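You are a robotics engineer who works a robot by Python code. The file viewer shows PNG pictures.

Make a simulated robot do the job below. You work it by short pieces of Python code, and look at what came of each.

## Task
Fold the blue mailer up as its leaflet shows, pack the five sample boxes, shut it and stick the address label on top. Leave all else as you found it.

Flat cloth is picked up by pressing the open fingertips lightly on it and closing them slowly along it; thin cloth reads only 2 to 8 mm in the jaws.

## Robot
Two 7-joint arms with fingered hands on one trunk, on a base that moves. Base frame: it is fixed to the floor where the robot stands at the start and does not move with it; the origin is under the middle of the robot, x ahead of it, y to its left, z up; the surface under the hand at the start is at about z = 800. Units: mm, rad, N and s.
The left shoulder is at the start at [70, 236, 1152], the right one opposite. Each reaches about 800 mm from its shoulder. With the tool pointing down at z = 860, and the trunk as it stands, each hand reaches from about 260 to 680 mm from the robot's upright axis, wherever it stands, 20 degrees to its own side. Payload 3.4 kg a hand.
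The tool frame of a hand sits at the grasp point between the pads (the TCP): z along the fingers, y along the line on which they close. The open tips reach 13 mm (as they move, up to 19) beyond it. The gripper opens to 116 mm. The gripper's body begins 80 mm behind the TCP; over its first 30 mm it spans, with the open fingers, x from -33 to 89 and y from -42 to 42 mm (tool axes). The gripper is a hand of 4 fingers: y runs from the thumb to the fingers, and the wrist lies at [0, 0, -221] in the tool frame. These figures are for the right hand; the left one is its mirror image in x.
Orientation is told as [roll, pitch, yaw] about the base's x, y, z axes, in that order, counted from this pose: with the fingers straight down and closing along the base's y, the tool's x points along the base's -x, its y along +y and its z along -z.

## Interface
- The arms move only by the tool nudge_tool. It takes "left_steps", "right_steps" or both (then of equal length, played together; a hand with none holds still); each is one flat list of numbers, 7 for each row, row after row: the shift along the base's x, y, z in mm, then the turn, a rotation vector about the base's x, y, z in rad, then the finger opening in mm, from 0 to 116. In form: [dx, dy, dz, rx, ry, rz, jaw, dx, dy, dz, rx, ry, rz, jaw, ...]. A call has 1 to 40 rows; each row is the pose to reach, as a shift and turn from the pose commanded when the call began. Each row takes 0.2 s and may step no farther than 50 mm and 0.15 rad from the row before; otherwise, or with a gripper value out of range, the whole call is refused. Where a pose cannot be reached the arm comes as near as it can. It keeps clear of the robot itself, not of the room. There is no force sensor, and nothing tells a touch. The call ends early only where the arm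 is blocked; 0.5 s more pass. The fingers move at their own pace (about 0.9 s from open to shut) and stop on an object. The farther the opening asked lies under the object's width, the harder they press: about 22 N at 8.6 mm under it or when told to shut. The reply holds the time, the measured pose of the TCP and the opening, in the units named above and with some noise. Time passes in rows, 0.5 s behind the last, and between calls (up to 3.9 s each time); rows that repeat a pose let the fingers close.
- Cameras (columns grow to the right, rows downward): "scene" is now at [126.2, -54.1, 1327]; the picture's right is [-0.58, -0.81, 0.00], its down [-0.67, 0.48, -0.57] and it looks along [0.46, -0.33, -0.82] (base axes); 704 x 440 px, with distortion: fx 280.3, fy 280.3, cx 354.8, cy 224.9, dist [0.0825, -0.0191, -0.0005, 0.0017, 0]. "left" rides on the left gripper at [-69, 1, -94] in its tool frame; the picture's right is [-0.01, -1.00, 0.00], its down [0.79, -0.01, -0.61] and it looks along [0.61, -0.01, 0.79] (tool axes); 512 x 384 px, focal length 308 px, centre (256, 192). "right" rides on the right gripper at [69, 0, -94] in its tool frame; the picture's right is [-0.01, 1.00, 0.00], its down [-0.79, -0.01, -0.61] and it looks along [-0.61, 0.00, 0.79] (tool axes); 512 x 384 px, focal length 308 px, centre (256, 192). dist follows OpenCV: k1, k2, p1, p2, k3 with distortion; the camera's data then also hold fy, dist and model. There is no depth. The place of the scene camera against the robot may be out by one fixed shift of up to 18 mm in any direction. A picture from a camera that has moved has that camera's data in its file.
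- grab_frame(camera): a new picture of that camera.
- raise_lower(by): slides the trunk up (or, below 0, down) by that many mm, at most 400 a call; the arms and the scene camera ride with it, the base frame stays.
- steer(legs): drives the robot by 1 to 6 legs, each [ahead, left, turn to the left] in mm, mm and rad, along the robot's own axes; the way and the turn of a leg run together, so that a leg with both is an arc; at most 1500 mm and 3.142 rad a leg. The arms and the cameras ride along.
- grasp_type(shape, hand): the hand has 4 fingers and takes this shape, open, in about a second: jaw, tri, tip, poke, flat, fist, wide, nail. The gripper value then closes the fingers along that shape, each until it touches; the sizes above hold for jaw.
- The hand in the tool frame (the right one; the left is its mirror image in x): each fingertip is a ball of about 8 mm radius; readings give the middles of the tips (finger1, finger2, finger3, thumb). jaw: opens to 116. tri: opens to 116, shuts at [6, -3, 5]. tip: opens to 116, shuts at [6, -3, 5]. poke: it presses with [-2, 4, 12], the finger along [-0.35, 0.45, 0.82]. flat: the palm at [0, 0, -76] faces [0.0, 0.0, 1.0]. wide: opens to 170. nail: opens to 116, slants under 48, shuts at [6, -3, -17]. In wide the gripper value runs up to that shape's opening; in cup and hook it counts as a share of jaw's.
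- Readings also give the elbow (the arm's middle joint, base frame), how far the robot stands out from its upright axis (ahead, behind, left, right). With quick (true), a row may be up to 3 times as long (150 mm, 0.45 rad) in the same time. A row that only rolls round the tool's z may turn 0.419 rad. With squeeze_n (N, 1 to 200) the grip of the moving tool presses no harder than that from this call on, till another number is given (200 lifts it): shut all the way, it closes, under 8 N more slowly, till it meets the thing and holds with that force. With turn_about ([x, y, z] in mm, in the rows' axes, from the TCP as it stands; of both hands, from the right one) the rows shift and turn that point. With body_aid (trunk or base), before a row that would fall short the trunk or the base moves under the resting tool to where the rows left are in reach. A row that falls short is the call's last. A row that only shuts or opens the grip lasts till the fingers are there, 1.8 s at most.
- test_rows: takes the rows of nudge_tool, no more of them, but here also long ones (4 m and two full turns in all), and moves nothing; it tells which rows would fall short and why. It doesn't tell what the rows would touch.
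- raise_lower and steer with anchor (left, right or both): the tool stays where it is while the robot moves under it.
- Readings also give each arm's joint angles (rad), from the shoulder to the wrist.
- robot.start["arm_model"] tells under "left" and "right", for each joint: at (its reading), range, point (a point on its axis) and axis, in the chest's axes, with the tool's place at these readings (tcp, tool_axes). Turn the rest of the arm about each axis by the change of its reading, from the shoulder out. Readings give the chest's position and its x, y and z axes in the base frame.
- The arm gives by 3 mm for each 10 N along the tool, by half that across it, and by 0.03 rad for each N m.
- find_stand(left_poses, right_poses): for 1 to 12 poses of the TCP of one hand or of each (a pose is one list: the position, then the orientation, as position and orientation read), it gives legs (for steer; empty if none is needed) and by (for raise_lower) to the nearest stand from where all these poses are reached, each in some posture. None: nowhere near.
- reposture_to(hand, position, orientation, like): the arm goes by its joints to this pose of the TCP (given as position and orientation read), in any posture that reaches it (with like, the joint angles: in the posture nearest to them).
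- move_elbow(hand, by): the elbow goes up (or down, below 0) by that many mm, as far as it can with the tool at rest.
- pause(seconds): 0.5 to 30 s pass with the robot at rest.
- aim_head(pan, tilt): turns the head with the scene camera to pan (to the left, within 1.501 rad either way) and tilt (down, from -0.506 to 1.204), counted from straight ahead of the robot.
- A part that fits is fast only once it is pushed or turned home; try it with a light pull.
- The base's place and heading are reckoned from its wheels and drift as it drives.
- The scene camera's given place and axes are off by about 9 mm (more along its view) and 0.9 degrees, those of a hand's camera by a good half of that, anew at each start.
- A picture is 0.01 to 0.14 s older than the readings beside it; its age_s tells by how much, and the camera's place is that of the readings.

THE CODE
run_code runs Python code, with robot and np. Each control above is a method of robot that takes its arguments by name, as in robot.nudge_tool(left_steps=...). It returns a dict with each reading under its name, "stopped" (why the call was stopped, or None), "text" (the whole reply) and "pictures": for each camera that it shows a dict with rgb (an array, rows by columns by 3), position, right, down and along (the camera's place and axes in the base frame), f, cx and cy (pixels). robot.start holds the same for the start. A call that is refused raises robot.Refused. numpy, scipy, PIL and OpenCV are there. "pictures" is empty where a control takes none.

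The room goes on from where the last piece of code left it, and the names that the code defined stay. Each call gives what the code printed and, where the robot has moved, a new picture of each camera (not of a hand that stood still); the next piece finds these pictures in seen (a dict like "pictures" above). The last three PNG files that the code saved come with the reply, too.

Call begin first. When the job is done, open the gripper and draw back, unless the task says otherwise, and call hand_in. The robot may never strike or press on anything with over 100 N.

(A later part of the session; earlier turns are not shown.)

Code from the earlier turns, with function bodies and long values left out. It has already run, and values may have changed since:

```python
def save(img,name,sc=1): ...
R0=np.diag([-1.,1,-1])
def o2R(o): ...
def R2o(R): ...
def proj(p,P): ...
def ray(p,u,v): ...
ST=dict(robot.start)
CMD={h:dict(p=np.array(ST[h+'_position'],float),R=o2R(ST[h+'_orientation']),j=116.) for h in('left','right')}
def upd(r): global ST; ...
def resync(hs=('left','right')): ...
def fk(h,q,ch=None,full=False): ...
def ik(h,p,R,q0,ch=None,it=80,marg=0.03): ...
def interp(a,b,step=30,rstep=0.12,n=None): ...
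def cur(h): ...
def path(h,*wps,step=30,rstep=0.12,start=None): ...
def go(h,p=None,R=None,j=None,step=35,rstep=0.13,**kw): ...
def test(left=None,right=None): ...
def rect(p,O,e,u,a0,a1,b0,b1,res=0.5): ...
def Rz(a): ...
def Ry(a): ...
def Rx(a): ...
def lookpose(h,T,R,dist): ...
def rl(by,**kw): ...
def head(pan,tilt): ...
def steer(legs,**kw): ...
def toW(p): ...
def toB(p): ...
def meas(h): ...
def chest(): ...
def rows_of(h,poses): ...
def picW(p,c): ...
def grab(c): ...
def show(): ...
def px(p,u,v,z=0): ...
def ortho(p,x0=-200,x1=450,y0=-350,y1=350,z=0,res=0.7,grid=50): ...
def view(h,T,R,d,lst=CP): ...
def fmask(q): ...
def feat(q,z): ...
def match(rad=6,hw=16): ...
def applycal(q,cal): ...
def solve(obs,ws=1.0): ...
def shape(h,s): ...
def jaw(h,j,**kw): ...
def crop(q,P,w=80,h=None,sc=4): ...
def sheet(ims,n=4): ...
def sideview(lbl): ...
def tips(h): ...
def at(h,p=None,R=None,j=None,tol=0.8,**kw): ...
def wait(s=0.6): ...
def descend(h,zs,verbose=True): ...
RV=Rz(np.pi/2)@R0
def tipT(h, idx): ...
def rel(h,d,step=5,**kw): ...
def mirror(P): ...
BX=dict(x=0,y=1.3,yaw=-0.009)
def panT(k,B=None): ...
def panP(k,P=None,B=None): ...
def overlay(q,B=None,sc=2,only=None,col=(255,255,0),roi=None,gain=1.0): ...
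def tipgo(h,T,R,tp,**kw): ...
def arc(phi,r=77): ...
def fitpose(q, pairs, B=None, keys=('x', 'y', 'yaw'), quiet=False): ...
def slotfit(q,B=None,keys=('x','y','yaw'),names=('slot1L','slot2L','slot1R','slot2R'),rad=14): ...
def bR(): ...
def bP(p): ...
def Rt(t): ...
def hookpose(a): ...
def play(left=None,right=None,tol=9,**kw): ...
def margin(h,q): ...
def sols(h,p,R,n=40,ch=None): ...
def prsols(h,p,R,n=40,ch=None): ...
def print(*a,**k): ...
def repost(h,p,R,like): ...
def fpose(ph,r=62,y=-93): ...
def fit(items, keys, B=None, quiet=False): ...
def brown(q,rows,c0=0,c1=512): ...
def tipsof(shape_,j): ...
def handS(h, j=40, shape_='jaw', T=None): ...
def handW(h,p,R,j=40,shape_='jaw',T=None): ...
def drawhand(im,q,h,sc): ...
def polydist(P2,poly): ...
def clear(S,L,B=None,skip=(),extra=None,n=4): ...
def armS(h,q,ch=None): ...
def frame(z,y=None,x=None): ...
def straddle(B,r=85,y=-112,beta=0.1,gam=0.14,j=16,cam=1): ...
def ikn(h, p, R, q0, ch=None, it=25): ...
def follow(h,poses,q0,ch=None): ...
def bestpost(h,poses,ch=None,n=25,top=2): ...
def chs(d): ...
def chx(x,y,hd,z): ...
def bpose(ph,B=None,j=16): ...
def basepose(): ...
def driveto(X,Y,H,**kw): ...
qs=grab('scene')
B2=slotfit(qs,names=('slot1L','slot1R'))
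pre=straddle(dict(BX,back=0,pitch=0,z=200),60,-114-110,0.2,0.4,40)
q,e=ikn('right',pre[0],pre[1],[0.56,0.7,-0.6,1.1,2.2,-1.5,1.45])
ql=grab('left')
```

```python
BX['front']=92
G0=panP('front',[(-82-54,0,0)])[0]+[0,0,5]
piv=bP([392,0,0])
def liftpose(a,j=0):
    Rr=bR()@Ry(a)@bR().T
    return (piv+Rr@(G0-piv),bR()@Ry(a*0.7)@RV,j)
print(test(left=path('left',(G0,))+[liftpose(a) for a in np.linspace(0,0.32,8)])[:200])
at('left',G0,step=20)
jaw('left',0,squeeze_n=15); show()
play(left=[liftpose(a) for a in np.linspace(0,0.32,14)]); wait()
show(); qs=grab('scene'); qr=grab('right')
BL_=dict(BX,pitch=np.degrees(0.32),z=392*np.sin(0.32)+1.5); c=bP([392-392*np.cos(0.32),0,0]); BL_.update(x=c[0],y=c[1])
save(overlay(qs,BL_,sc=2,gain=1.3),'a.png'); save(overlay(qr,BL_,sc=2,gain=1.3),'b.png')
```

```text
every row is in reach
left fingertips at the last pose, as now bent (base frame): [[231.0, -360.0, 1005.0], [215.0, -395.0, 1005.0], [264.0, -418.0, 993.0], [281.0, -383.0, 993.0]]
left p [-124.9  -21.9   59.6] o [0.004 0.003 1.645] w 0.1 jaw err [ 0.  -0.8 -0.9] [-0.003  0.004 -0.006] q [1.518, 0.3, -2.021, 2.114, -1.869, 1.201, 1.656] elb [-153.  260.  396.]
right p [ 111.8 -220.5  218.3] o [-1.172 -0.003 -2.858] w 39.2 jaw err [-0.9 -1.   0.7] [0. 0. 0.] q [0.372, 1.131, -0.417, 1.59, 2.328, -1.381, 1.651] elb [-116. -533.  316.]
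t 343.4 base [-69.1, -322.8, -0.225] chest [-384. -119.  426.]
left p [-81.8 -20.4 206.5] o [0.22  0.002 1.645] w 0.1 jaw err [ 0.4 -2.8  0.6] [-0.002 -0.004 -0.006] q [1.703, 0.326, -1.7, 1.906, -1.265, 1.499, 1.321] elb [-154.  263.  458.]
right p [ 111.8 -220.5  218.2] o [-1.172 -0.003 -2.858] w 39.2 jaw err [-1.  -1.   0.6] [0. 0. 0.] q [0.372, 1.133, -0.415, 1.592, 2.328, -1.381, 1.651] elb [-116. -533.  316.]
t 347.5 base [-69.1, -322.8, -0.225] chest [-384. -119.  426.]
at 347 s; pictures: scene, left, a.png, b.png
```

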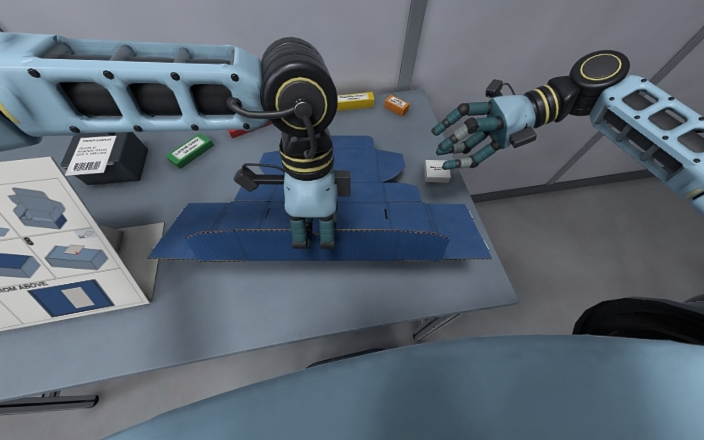

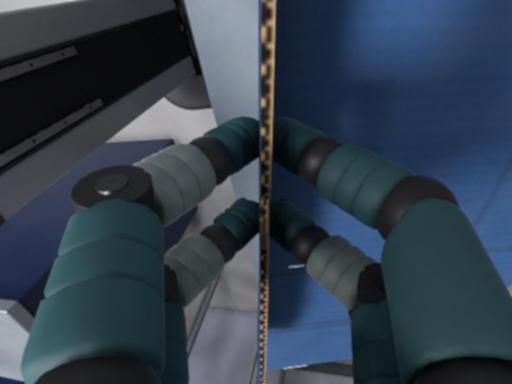

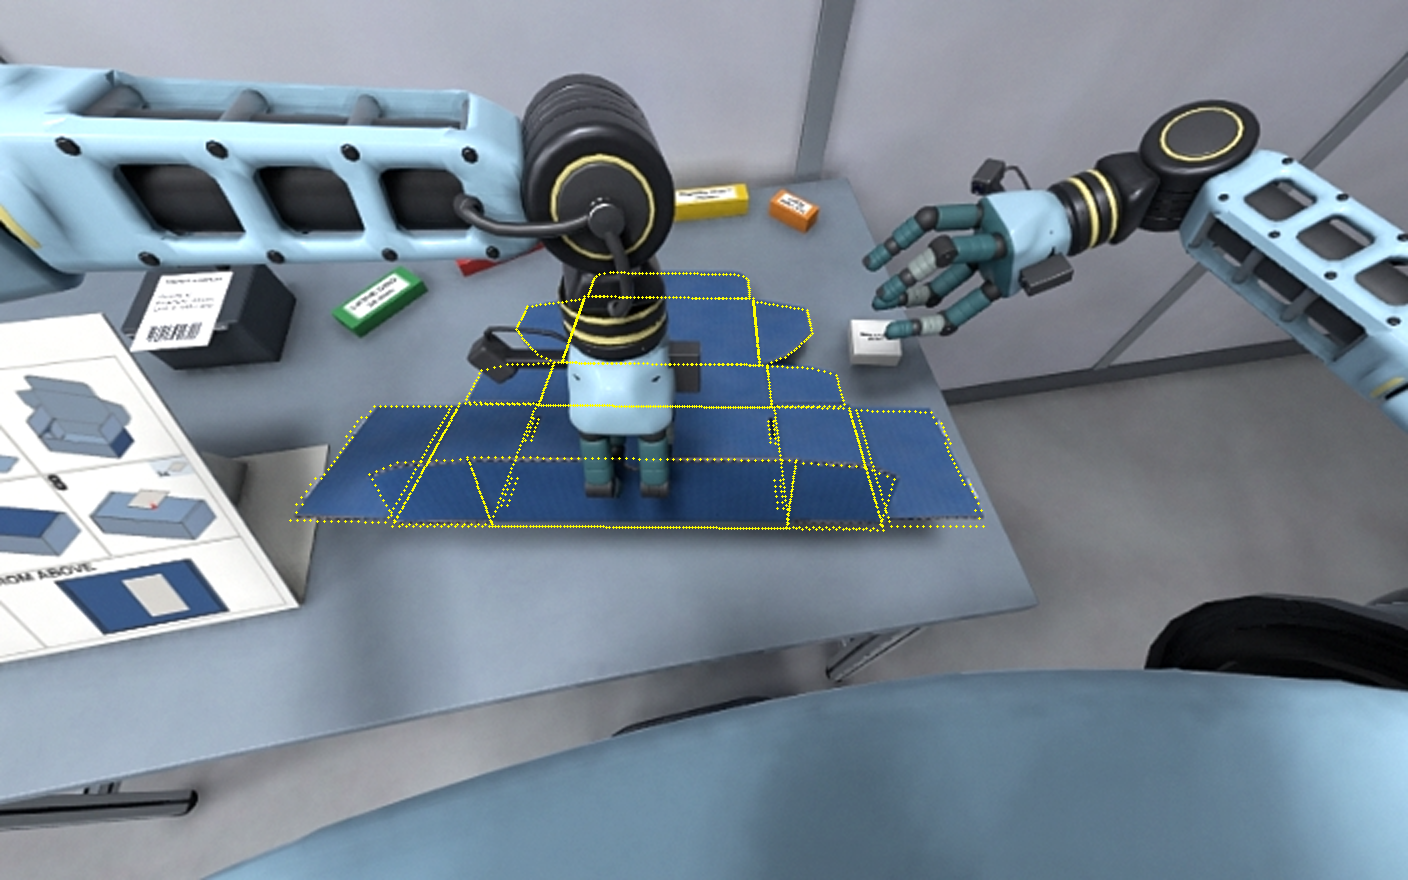

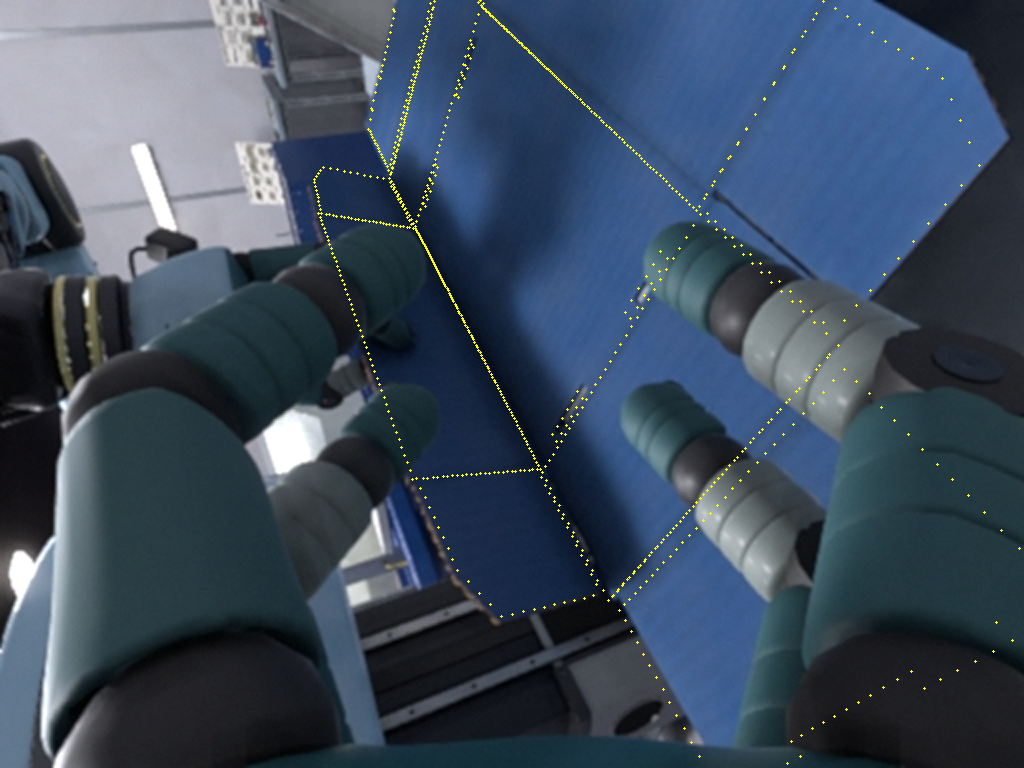

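```python
h2=lambda u,v:((u+0.5)/2-0.5,(v+0.5)/2-0.5)
it=[(qr,'beR',(142,-200),None,h2(1008,137)),(qr,'beR',(155,-175),None,h2(967,50)),(qr,'base',(83,-125),None,h2(716,192)),(qr,'feR',(-141,-200),None,h2(497,622)),(qr,'sideR',(-82,-204),None,h2(607,595)),
    (qr,'base',(-42.5,-120),None,h2(573,407)),(qs,'innerR',(-76,-287),None,h2(979,519)),(qs,'innerL',(-76,287),None,h2(297,516)),(qs,'innerR',(76,-287),None,h2(931,409)),(qs,'innerL',(76,287),None,h2(378,406))]
BL2=fit(it,['x','y','z','yaw','pitch','roll','back','front'],BL_)
from scipy.optimize import brentq
BL2['lid']=brentq(lambda a:panP('tuck',[(392,0)],dict(BL2,lid=a))[0,2]-1.5,-20,20); print(BL2['lid'],panP('lid',[(176,-114),(232,-184)],BL2))
save(overlay(qs,BL2,sc=4,gain=1.3,roi=(230,110,520,290)),'a.png')
pin=straddle(BL2,94,-114,0.2,0.14,30); pout=straddle(BL2,112,-114-105,0.2,0.14,30); pout=(pout[0]+[0,0,8],pout[1],30)
for w in path('right',pout,start=pout)+path('right',pin,start=pout,step=15):
    print(w[0].round(),clear(*handW('right',*w),BL2,n=3))
print(test(right=path('right',(pout[0]+[0,-20,60],pout[1]),pout,pin))[:200])
```

```text
{'x': -18.5953, 'y': -12.6945, 'z': 121.0576, 'yaw': 0.082, 'pitch': 19.7737, 'roll': -0.4279, 'back': 1.4581, 'front': 78.9976} res [-0.6  0.3  0.4 -0.  -0.1  1.1 -1.1 -0.5  2.7 -0.8 -0.6 -0.   1.  -1.3 -0.4 -0.5 -1.3 -0.6  0.7 -0.1]
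1.4575604774833728 [[ 156.986 -112.625   64.942]
 [ 216.307 -177.962   49.194]]
[ 188. -217.   81.] [(21.4, 'table', 'prox0'), (28.9, 'wingR', 'tip0'), (29.0, 'beR', 'tip1')]
[ 184. -204.   80.] [(19.1, 'wingR', 'tip0'), (20.9, 'beR', 'tip1'), (21.1, 'table', 'prox0')]
[ 181. -191.   80.] [(9.4, 'wingR', 'tip0'), (13.3, 'beR', 'tip1'), (20.7, 'table', 'prox0')]
[ 178. -178.   79.] [(0.7, 'wingR', 'tip0'), (6.0, 'beR', 'tip1'), (20.3, 'table', 'prox0')]
[ 175. -165.   79.] [(-2.4, 'wingR', 'tip0'), (2.0, 'beR', 'tip1'), (19.9, 'table', 'prox0')]
[ 171. -153.   79.] [(-1.5, 'wingR', 'tip0'), (0.2, 'beR', 'tip1'), (19.5, 'table', 'prox0')]
[ 168. -140.   78.] [(-0.7, 'beR', 'tip1'), (-0.6, 'wingR', 'tip0'), (13.0, 'back', 'tip1')]
[ 165. -127.   78.] [(-0.6, 'beR', 'tip1'), (0.3, 'wingR', 'tip0'), (2.4, 'back', 'tip1')]
[ 162. -114.   78.] [(0.3, 'back', 'tip1'), (1.2, 'lid', 'tip0'), (1.6, 'beR', 'tip1')]
right hand would fall short: row 4, 5, 6, 7, 8, 9, 10, 11 (row 4: the arm is stretched; short by 6.0 mm and 0.017 rad; the last pose is in reach with the trunk moved by -100.0 mm; with body_aid the ro
at 347 s; pictures: scene, a.png
```

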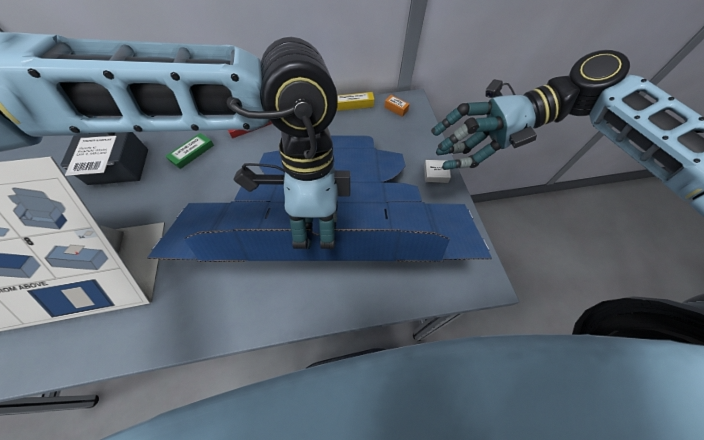

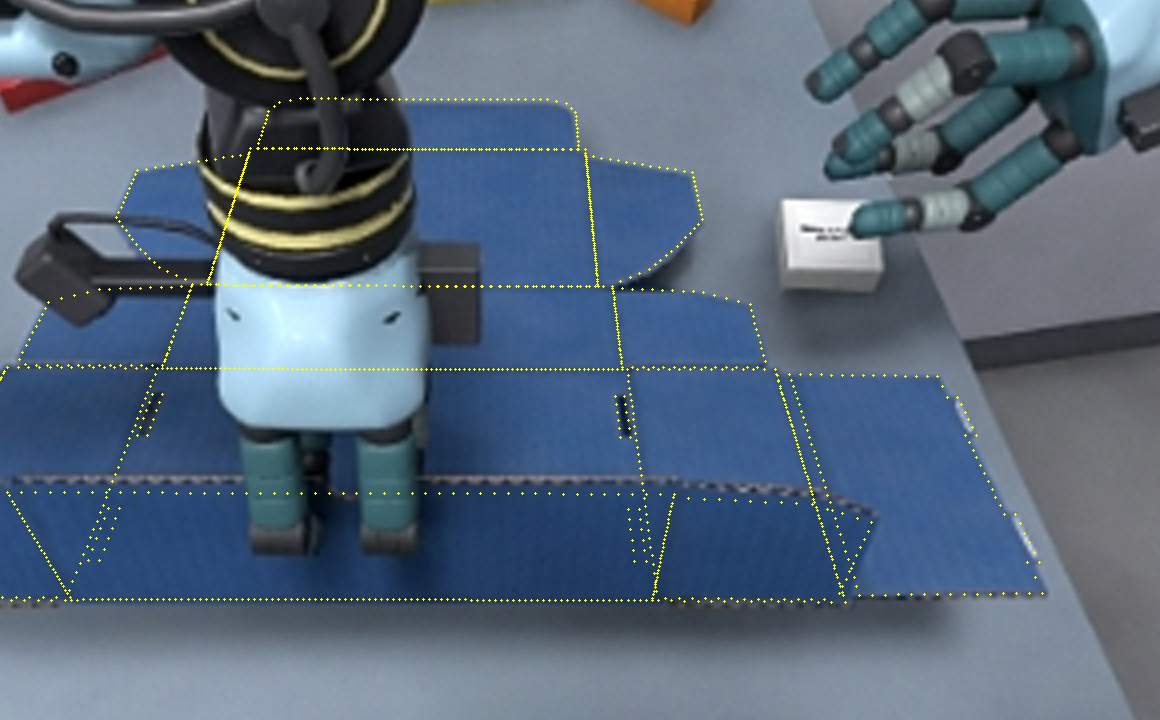

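```python
rel('left',[-60,0,0],step=8)
BL2['x']-=60
pin=straddle(BL2,94,-114,0.2,0.14,30); pout=straddle(BL2,104,-114-105,0.2,0.14,30)
dn=np.array([0,0,-5.]); pin=(pin[0]+dn,pin[1],36); pout=(pout[0]+dn,pout[1],36)
t=test(right=path('right',(pout[0]+[0,-15,80],pout[1]),pout,pin)); print(t[:200]); assert t.startswith('every')
play(right=path('right',(pout[0]+[0,-15,80],pout[1],36),pout,step=20)); at('right',pout[0]); wait()
qs=grab('scene'); qr=grab('right'); show()
save(overlay(qs,BL2,sc=4,gain=1.3,roi=(230,110,520,300)),'a.png'); save(overlay(qr,BL2,sc=2,gain=1.3),'b.png')
```

```text
every row is in reach
right fingertips at the last pose, as now bent (base frame): [[370.0, -564.0, 840.0], [335.0, -556.0, 852.0], [352.0, -555.0, 905.0], [388.0, -564.0, 893.0]]
left p [-142.5  -19.2  205.7] o [0.23  0.001 1.648] w 0.1 jaw err [-0.4 -1.5 -0.2] [-0.001  0.006 -0.003] q [1.709, 0.393, -1.703, 2.14, -1.279, 1.449, 1.484] elb [-163.  276.  460.]
right p [ 120.4 -216.2   69.4] o [-1.488 -0.312 -2.852] w 35.9 jaw err [ 0.4  1.5 -0.8] [-0.    -0.003 -0.003] q [0.534, 0.635, -0.595, 0.672, 2.316, -1.731, 1.381] elb [ -76. -423.  246.]
t 353.7 base [-69.1, -322.8, -0.225] chest [-385. -119.  429.]
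at 354 s; pictures: scene, right, left, a.png, b.png
```

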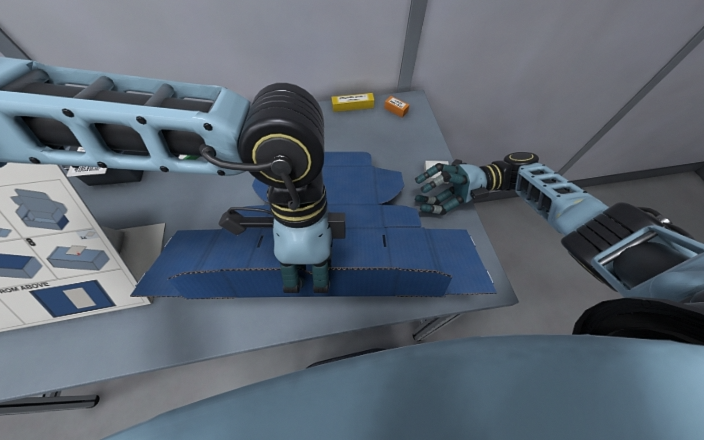

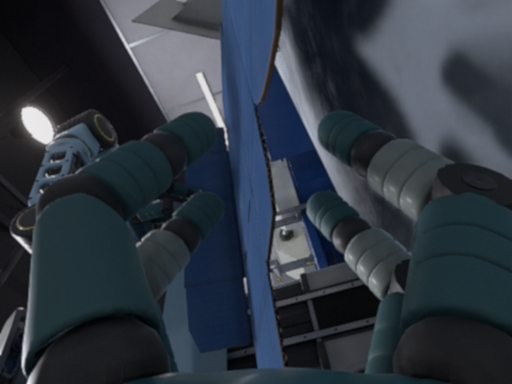

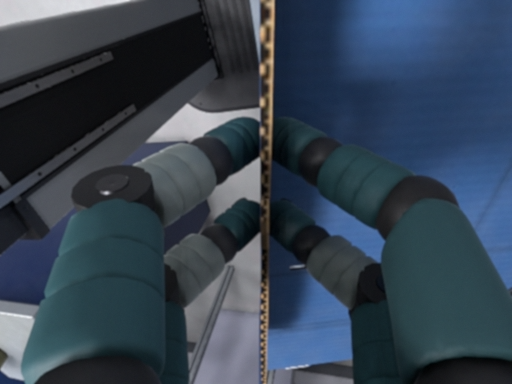

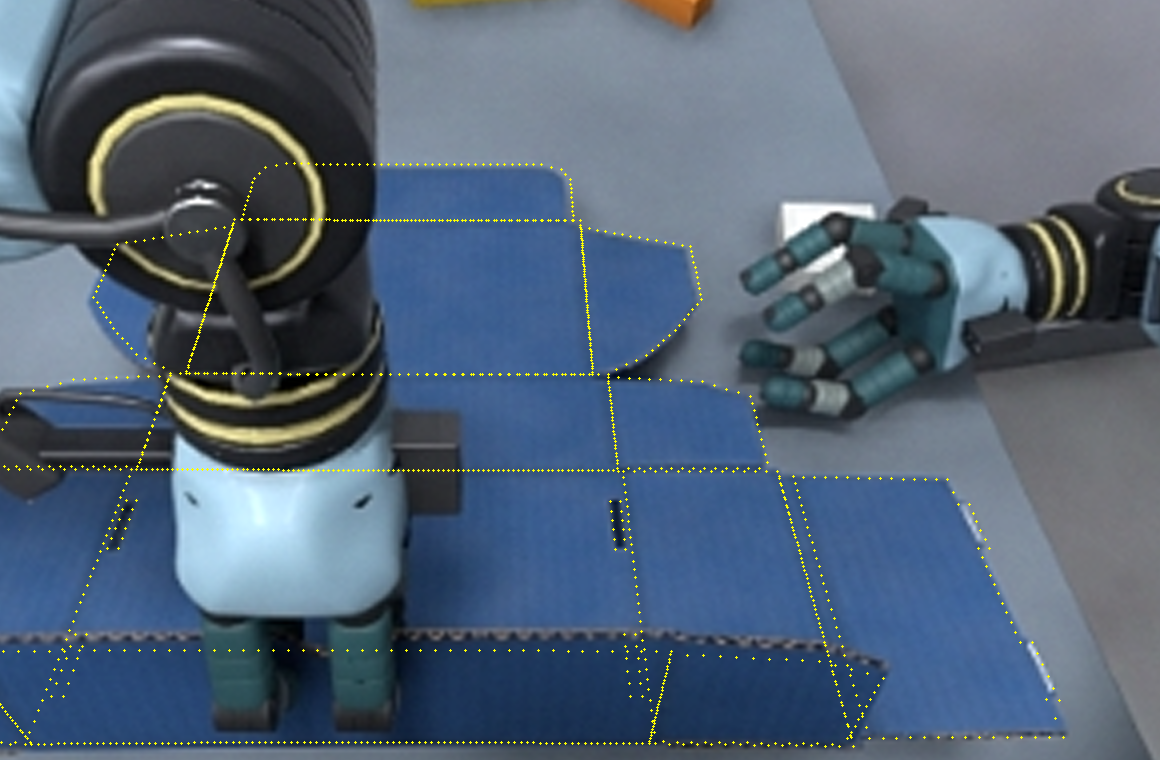

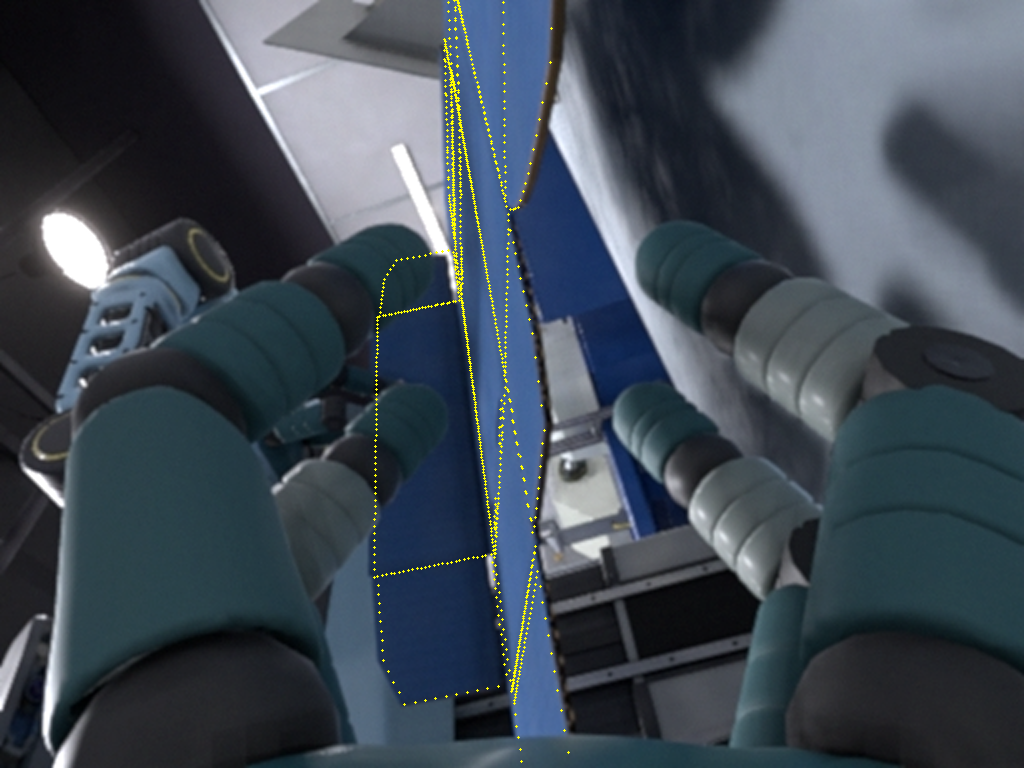

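```python
play(left=path('left',(CMD['left']['p']+[8,0,24],),step=8),right=path('right',(CMD['right']['p']+[0,0,12],),step=4))
BL3=dict(BL2); BL3['pitch']+=3.1; BL3['z']+=20; BL3['x']+=7
pin=straddle(BL3,94,-114,0.2,0.14,30); pin=(pin[0]+dn,pin[1],36); print(pin[0])
play(right=path('right',pin,step=10)); at('right',pin[0]); wait()
qs=grab('scene'); qr=grab('right'); show()
save(overlay(qs,BL3,sc=4,gain=1.3,roi=(230,110,520,300)),'a.png')
```

```text
[ 106.053 -114.067   83.353]
left p [-134.7  -20.   229.3] o [0.23  0.001 1.648] w 0.1 jaw err [-0.6 -2.4 -0.6] [-0.001  0.006 -0.003] q [1.742, 0.391, -1.653, 2.105, -1.216, 1.497, 1.463] elb [-165.  278.  471.]
right p [ 106.1 -114.8   82.4] o [-1.501 -0.364 -2.852] w 35.9 jaw err [ 0.  -0.7 -1. ] [ 0.001 -0.003 -0.007] q [0.454, 0.562, -0.59, 0.974, 2.29, -1.475, 1.585] elb [ -91. -408.  222.]
t 359.2 base [-69.1, -322.8, -0.225] chest [-385. -119.  429.]
at 359 s; pictures: scene, right, left, a.png
```

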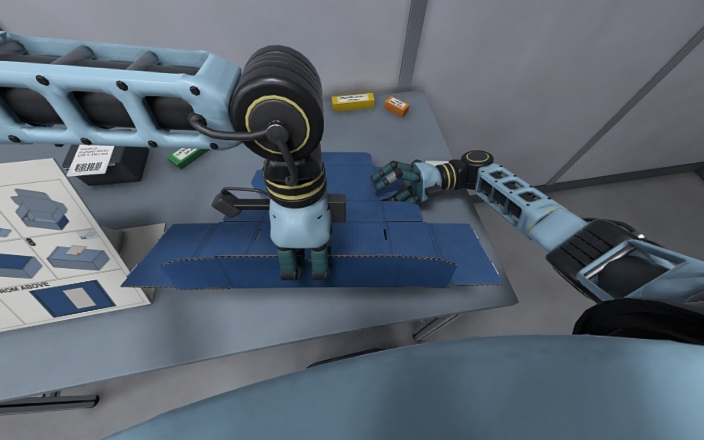

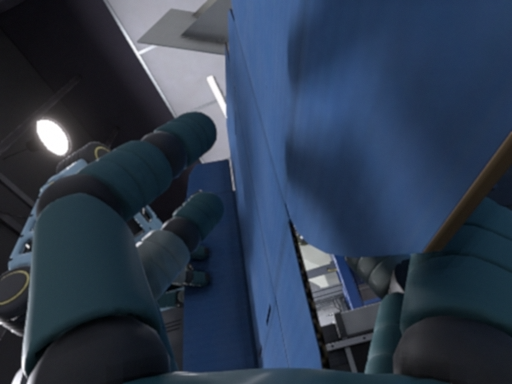

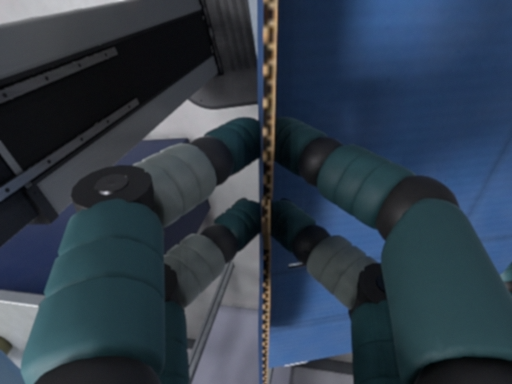

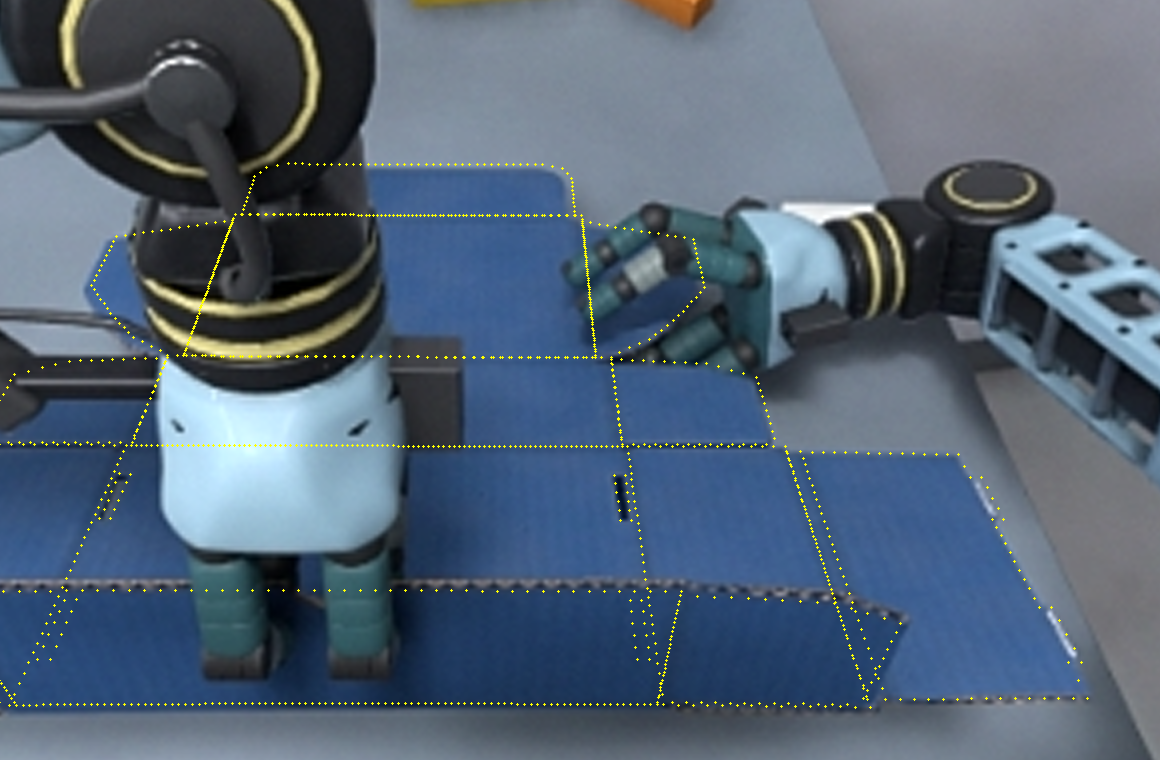

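```python
Pn=panP('back',[(176,0)],BL3)[0]; print(Pn)
def state(pitch,back,Pn,**kw):
    B=dict(BL3,pitch=pitch,back=back,lid=0,roll=0,front=88,**kw); d=Pn-panP('back',[(176,0)],B)[0]
    B.update(x=B['x']+d[0],y=B['y']+d[1],z=B['z']+d[2]); return B
Pn2=Pn+[10,0,0]
pe=brentq(lambda a:panP('base',[(-82,0)],state(a,0,Pn2))[0,2]-2.5,-30,0); print(pe)
Ls=[];Rs_=[]
for f in np.linspace(0,1,22)[1:]:
    pt=BL3['pitch']+(pe-BL3['pitch'])*f; B=state(pt,0,Pn+(Pn2-Pn)*f)
    Ls.append([panP('front',[(-136,0)],B)[0]+[0,0,5],bR()@Ry(max(np.radians(pt)*0.57,-0.08))@RV,0])
    Rs_.append(straddle(B,94,-114,0.2,0.14,36-16*min(1,f*3)))
off=CMD['left']['p']-(panP('front',[(-136,0)],state(BL3['pitch'],0,Pn))[0]+[0,0,5]); print(off)
for k,w in enumerate(Ls): w[0]=w[0]+off*(1-(k+1)/len(Ls)); 
t=test(left=Ls,right=Rs_); print(t[:200]); assert t.startswith('every')
play(left=Ls,right=Rs_); wait(); BT=B
qs=grab('scene'); show(); save(overlay(qs,BT,sc=4,gain=1.3,roi=(200,100,520,330)),'a.png')
```

```text
[90.917  0.679 74.862]
-16.288384039112533
[-7.301 -0.403 -0.693]
every row is in reach
left fingertips at the last pose, as now bent (base frame): [[177.0, -333.0, 854.0], [161.0, -367.0, 854.0], [174.0, -373.0, 855.0], [189.0, -338.0, 855.0]]
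right fingertips at t
left p [-163.6  -21.8   57.6] o [-0.079 -0.001  1.652] w 0.1 jaw err [-0.8 -0.8 -1.2] [0.001 0.001 0.001] q [1.525, 0.269, -2.103, 2.271, -2.058, 1.222, 1.904] elb [-150.  252.  402.]
right p [ 107.3 -116.5   83.5] o [-1.378  0.281 -2.854] w 19.2 jaw err [-1.2 -1.   0. ] [ 0.006 -0.001 -0.001] q [0.347, 0.644, -0.525, 1.211, 2.196, -1.297, 1.066] elb [-109. -441.  222.]
t 364.6 base [-69.1, -322.8, -0.225] chest [-385. -118.  429.]
at 365 s; pictures: scene, right, left, a.png
```

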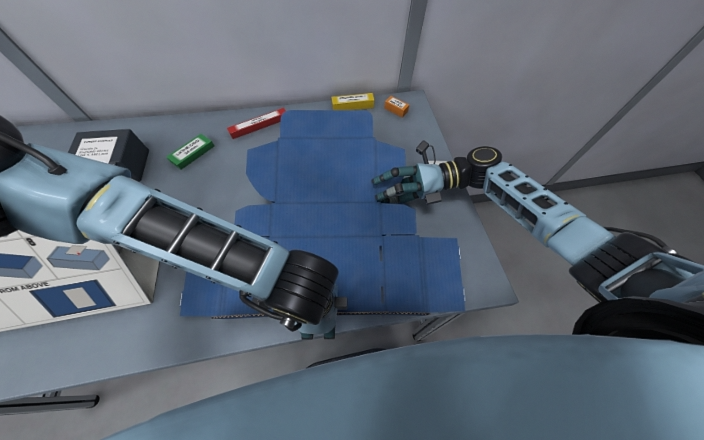

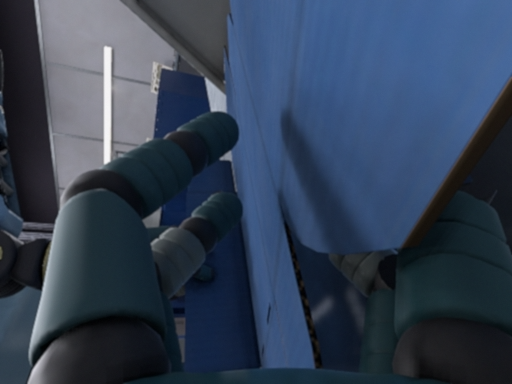

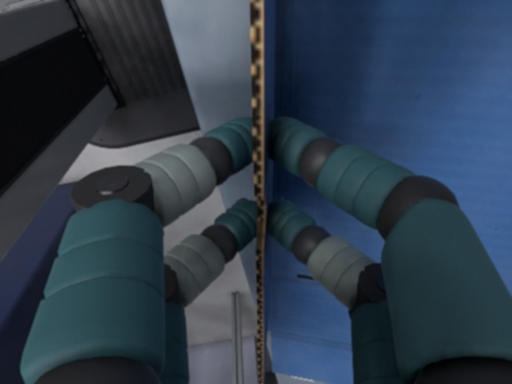

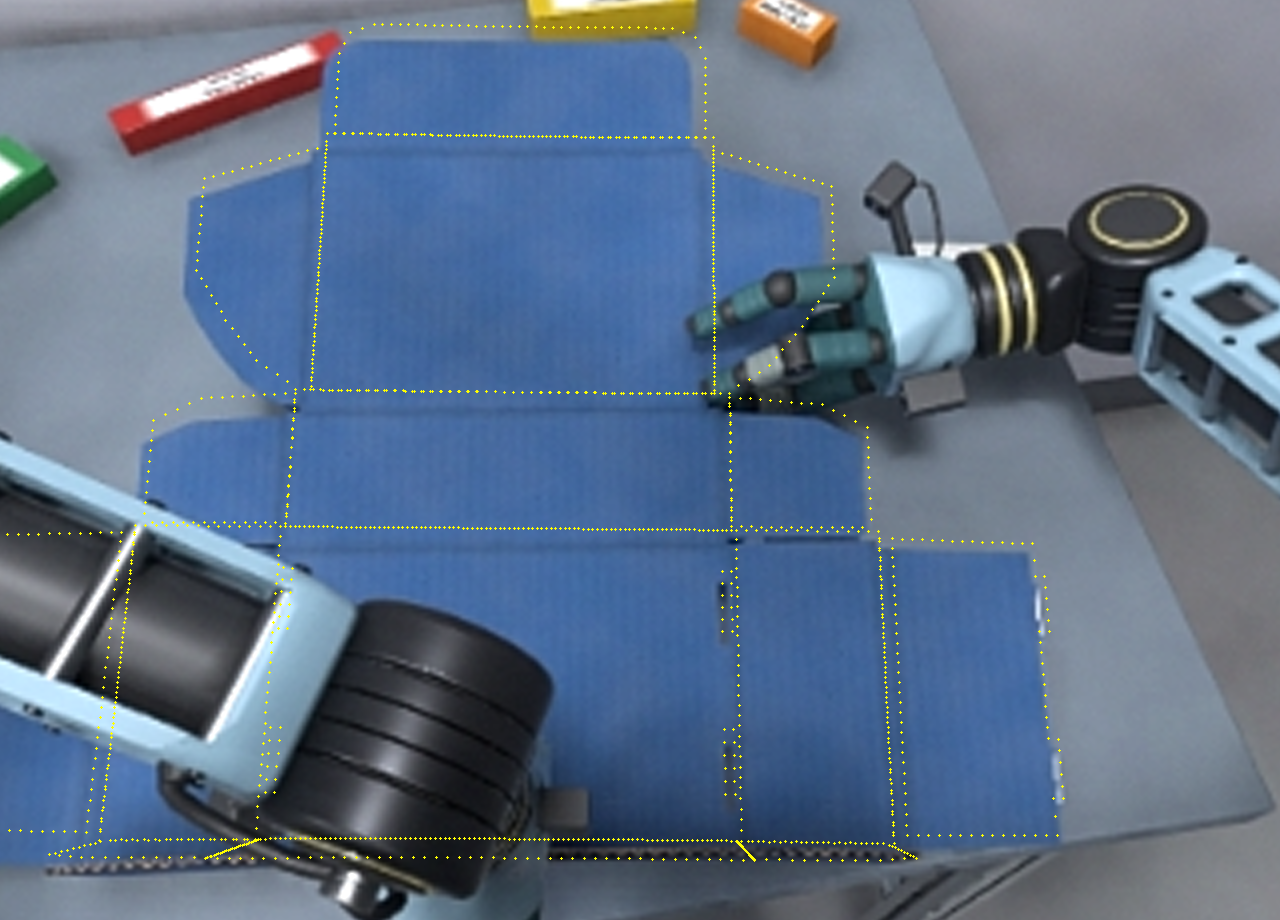

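```python
def U(u,v,sc=4,o=(200,100)): return ((u+0.5)/sc-0.5+o[0],(v+0.5)/sc-0.5+o[1])
it=[(qs,'base',(42.5,-120),None,U(722,612)),(qs,'innerR',(76,-287),None,U(1030,552)),(qs,'lid',(320,-114.5),None,U(697,150)),(qs,'lid',(320,114.5),None,U(315,150)),(qs,'wingL',(289,184),None,U(190,198)),(qs,'wingL',(232,184),None,U(184,290)),(qs,'beL',(142,200),None,U(142,443)),(qs,'beR',(142,-200),None,U(860,440)),(qs,'base',(82,-125.5),None,U(735,541))]
BT2=fit(it,['x','y','yaw','pitch'],BT)
print({k:round(float(BT[k]),3) for k in('x','y','yaw','pitch')}, panP('base',[(-82,0)],BT2))
w=straddle(BT2,94,-114,0.2,0.14,20); print(w[0],CMD['right']['p'])
```

```text
{'x': -77.6177, 'y': -13.0279, 'yaw': 0.1016, 'pitch': -15.6583} res [ 0.5  0.5 -0.3 -0.3  0.9  0.1 -0.4  0.2  0.1  0.1 -0.1  0.1  0.1 -0.3  0.2 -0.8 -0.9  0.4]
{'x': -67.451, 'y': -13.158, 'yaw': 0.082, 'pitch': -16.288} [[-156.167  -21.036    3.367]]
[ 100.877 -111.824   81.626] [ 108.448 -115.485   83.465]
at 365 s; pictures: none, as the robot has not moved
```

```python
BT2['x']+=20; w=straddle(BT2,94,-114,0.2,0.14,14)
play(left=interp(cur('left'),(CMD['left']['p']+[20,0,0],CMD['left']['R'],0),n=6),right=interp(cur('right'),w,n=6))
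jaw('left',30,squeeze_n=200)
BX.update(yaw=BT2['yaw'])
Fc=panP('base',[(-82,0)],BT2)[0]
c=Fc+bR()@np.array([82,0,0]); BX.update(x=c[0],y=c[1])
rel('left',[0,0,70],step=20)
go('left',bP([-15,-45,125]),bR()@RV,12); wait()
qs=grab('scene'); ql=grab('left'); show(); save(overlay(qs,BT2,sc=4,gain=1.3,roi=(200,100,520,330)),'a.png')
```

```text
left p [-67.8 -61.4 124.2] o [0.001 0.002 1.674] w 13.0 jaw err [-2.8 -2.4 -0.8] [-0.002  0.001  0.002] q [1.611, 0.168, -1.861, 1.913, -1.63, 1.29, 1.552] elb [-133.  223.  433.]
right p [ 120.9 -113.6   79.2] o [-1.375  0.268 -2.839] w 13.7 jaw err [-0.8 -1.5  0.4] [-0.    -0.    -0.007] q [0.428, 0.595, -0.548, 1.086, 2.175, -1.354, 1.051] elb [ -95. -422.  228.]
t 371.0 base [-69.1, -322.8, -0.225] chest [-385. -119.  430.]
at 371 s; pictures: scene, right, left, a.png
```

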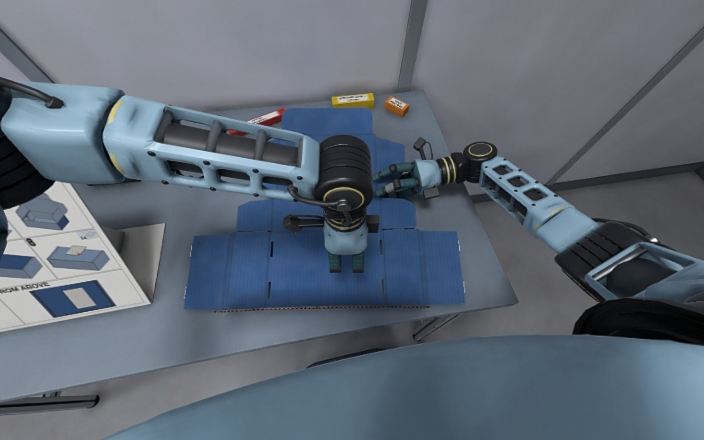

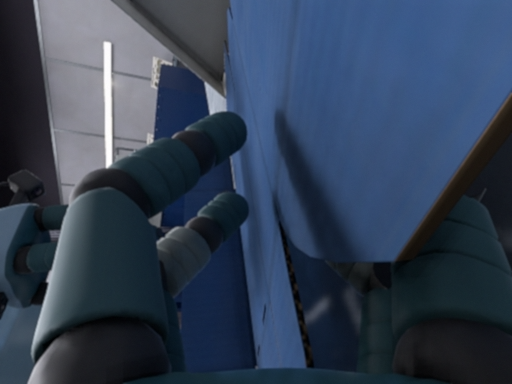

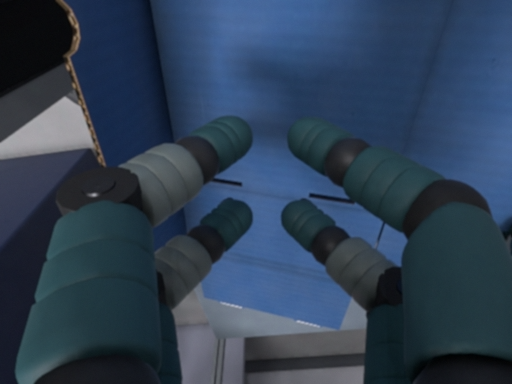

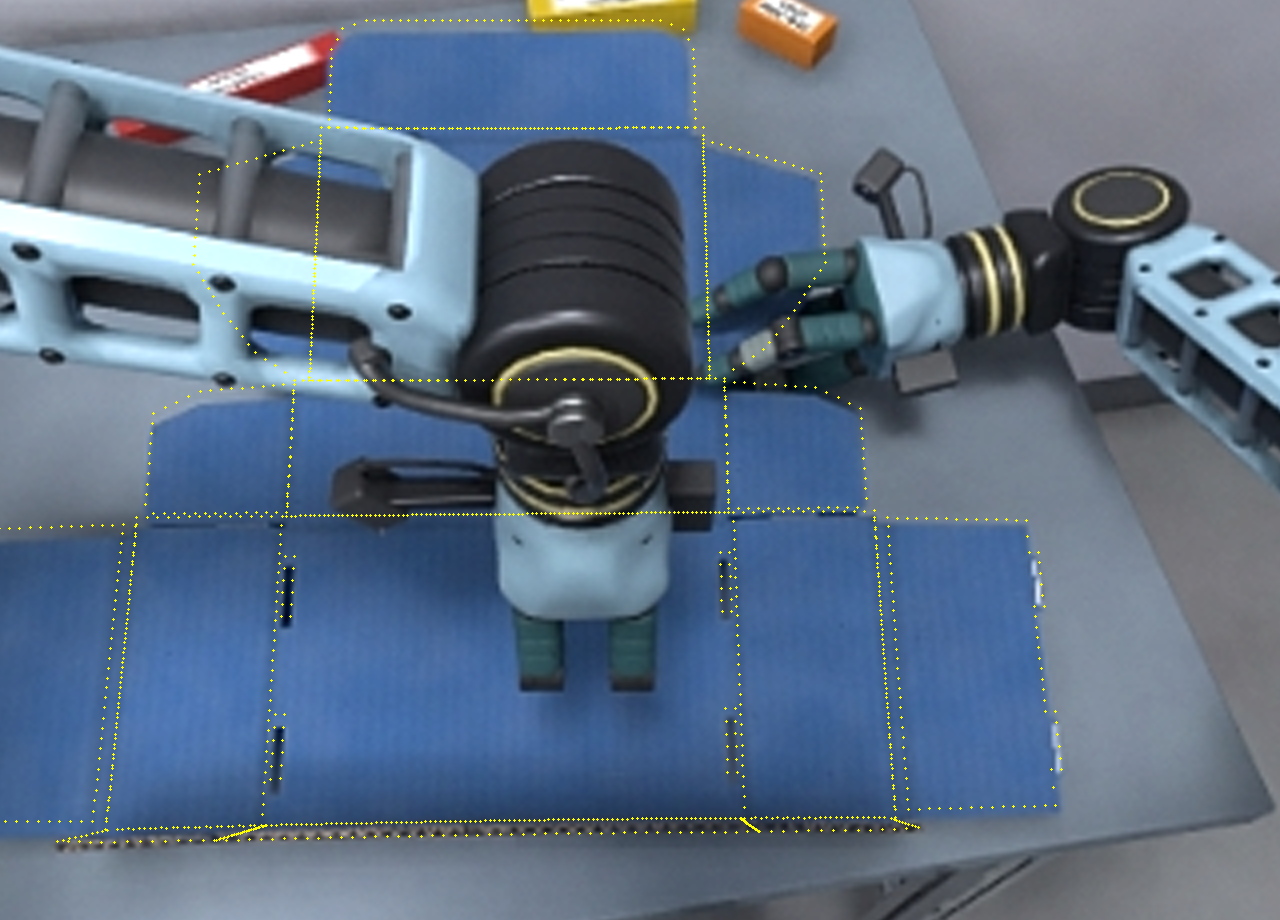

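```python
BX['x']-=3; Fc=bP([-82,0,1.5])
def st2(pitch,back):
    B=dict(BX,pitch=pitch,back=back); d=Fc-panP('base',[(-82,0)],B)[0]; B.update(x=B['x']+d[0],y=B['y']+d[1],z=1.5+d[2]); return B
at('left',bP([-15,-45,46]),step=20)
Ls=[];Rs_=[]
for f in np.linspace(0,1,14)[1:]:
    pt=-15.66*(1-f); bk=brentq(lambda a:panP('back',[(176,0)],st2(pt,a))[0,2]-73,-5,80)
    Ls.append((bP([-15,-45,40-29.5*f]),bR()@RV,12)); Rs_.append(straddle(st2(pt,bk),94,-114,0.2,0.14,14))
print(bk)
Rs2=[bpose(a,j=14) for a in np.arange(52,89,3)]
t=test(left=Ls+[Ls[-1]]*len(Rs2),right=Rs_+Rs2); print(t[:200]); assert t.startswith('every')
print(clear(*handW('left',*Ls[-1]),dict(BX,back=88,lid=8),extra=handW('right',*Rs2[-1]),n=5))
play(left=Ls,right=Rs_); show()
s1=grab('scene')
play(right=Rs2); wait()
qs=grab('scene'); show(); save(np.hstack([overlay(s1,dict(BX,back=bk),sc=3,gain=1.3,roi=(220,60,500,330)),overlay(qs,dict(BX,back=88),sc=3,gain=1.3,roi=(220,60,500,330))]),'a.png')
```

```text
49.52050117477196
every row is in reach
left fingertips at the last pose, as now bent (base frame): [[236.0, -409.0, 806.0], [221.0, -444.0, 807.0], [246.0, -455.0, 807.0], [262.0, -421.0, 806.0]]
right fingertips at t
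[(-5.4, 'base', 'tip0'), (-2.5, 'table', 'tip0'), (10.4, 'front', 'prox1'), (30.0, 'lid', 'wrist'), (30.0, 'tuck', 'wrist')]
left p [-67.  -59.8  16.6] o [-0.004  0.002  1.674] w 12.8 jaw err [ 0.9 -0.8  6.1] [-0.002 -0.004  0.002] q [1.435, 0.086, -2.049, 1.738, -1.813, 1.117, 1.546] elb [-132.  205.  375.]
right p [  91.9 -117.1   77.3] o [-1.202  0.844 -2.744] w 13.1 jaw err [-0.5 -2.3  0.1] [ 0.001 -0.003 -0.007] q [0.152, 0.674, -0.4, 1.445, 2.086, -1.126, 0.586] elb [-144. -464.  212.]
t 376.1 base [-69.1, -322.8, -0.225] chest [-387. -120.  428.]
left p [-66.9 -59.8  16.7] o [-0.004  0.     1.673] w 11.6 jaw err [ 1.  -0.8  6.2] [ 0.    -0.004  0.001] q [1.433, 0.084, -2.049, 1.731, -1.81, 1.117, 1.541] elb [-128.  204.  378.]
right p [  32.8 -122.7   97.6] o [-0.126  1.393 -1.667] w 13.9 jaw err [-0.9 -0.9 -0.2] [ 0.003  0.    -0.003] q [-0.201, 0.674, -0.199, 1.765, 2.066, -1.009, -0.061] elb [-218. -485.  209.]
t 380.0 base [-69.1, -322.8, -0.225] chest [-387. -122.  428.]
at 380 s; pictures: scene, right, left, a.png
```

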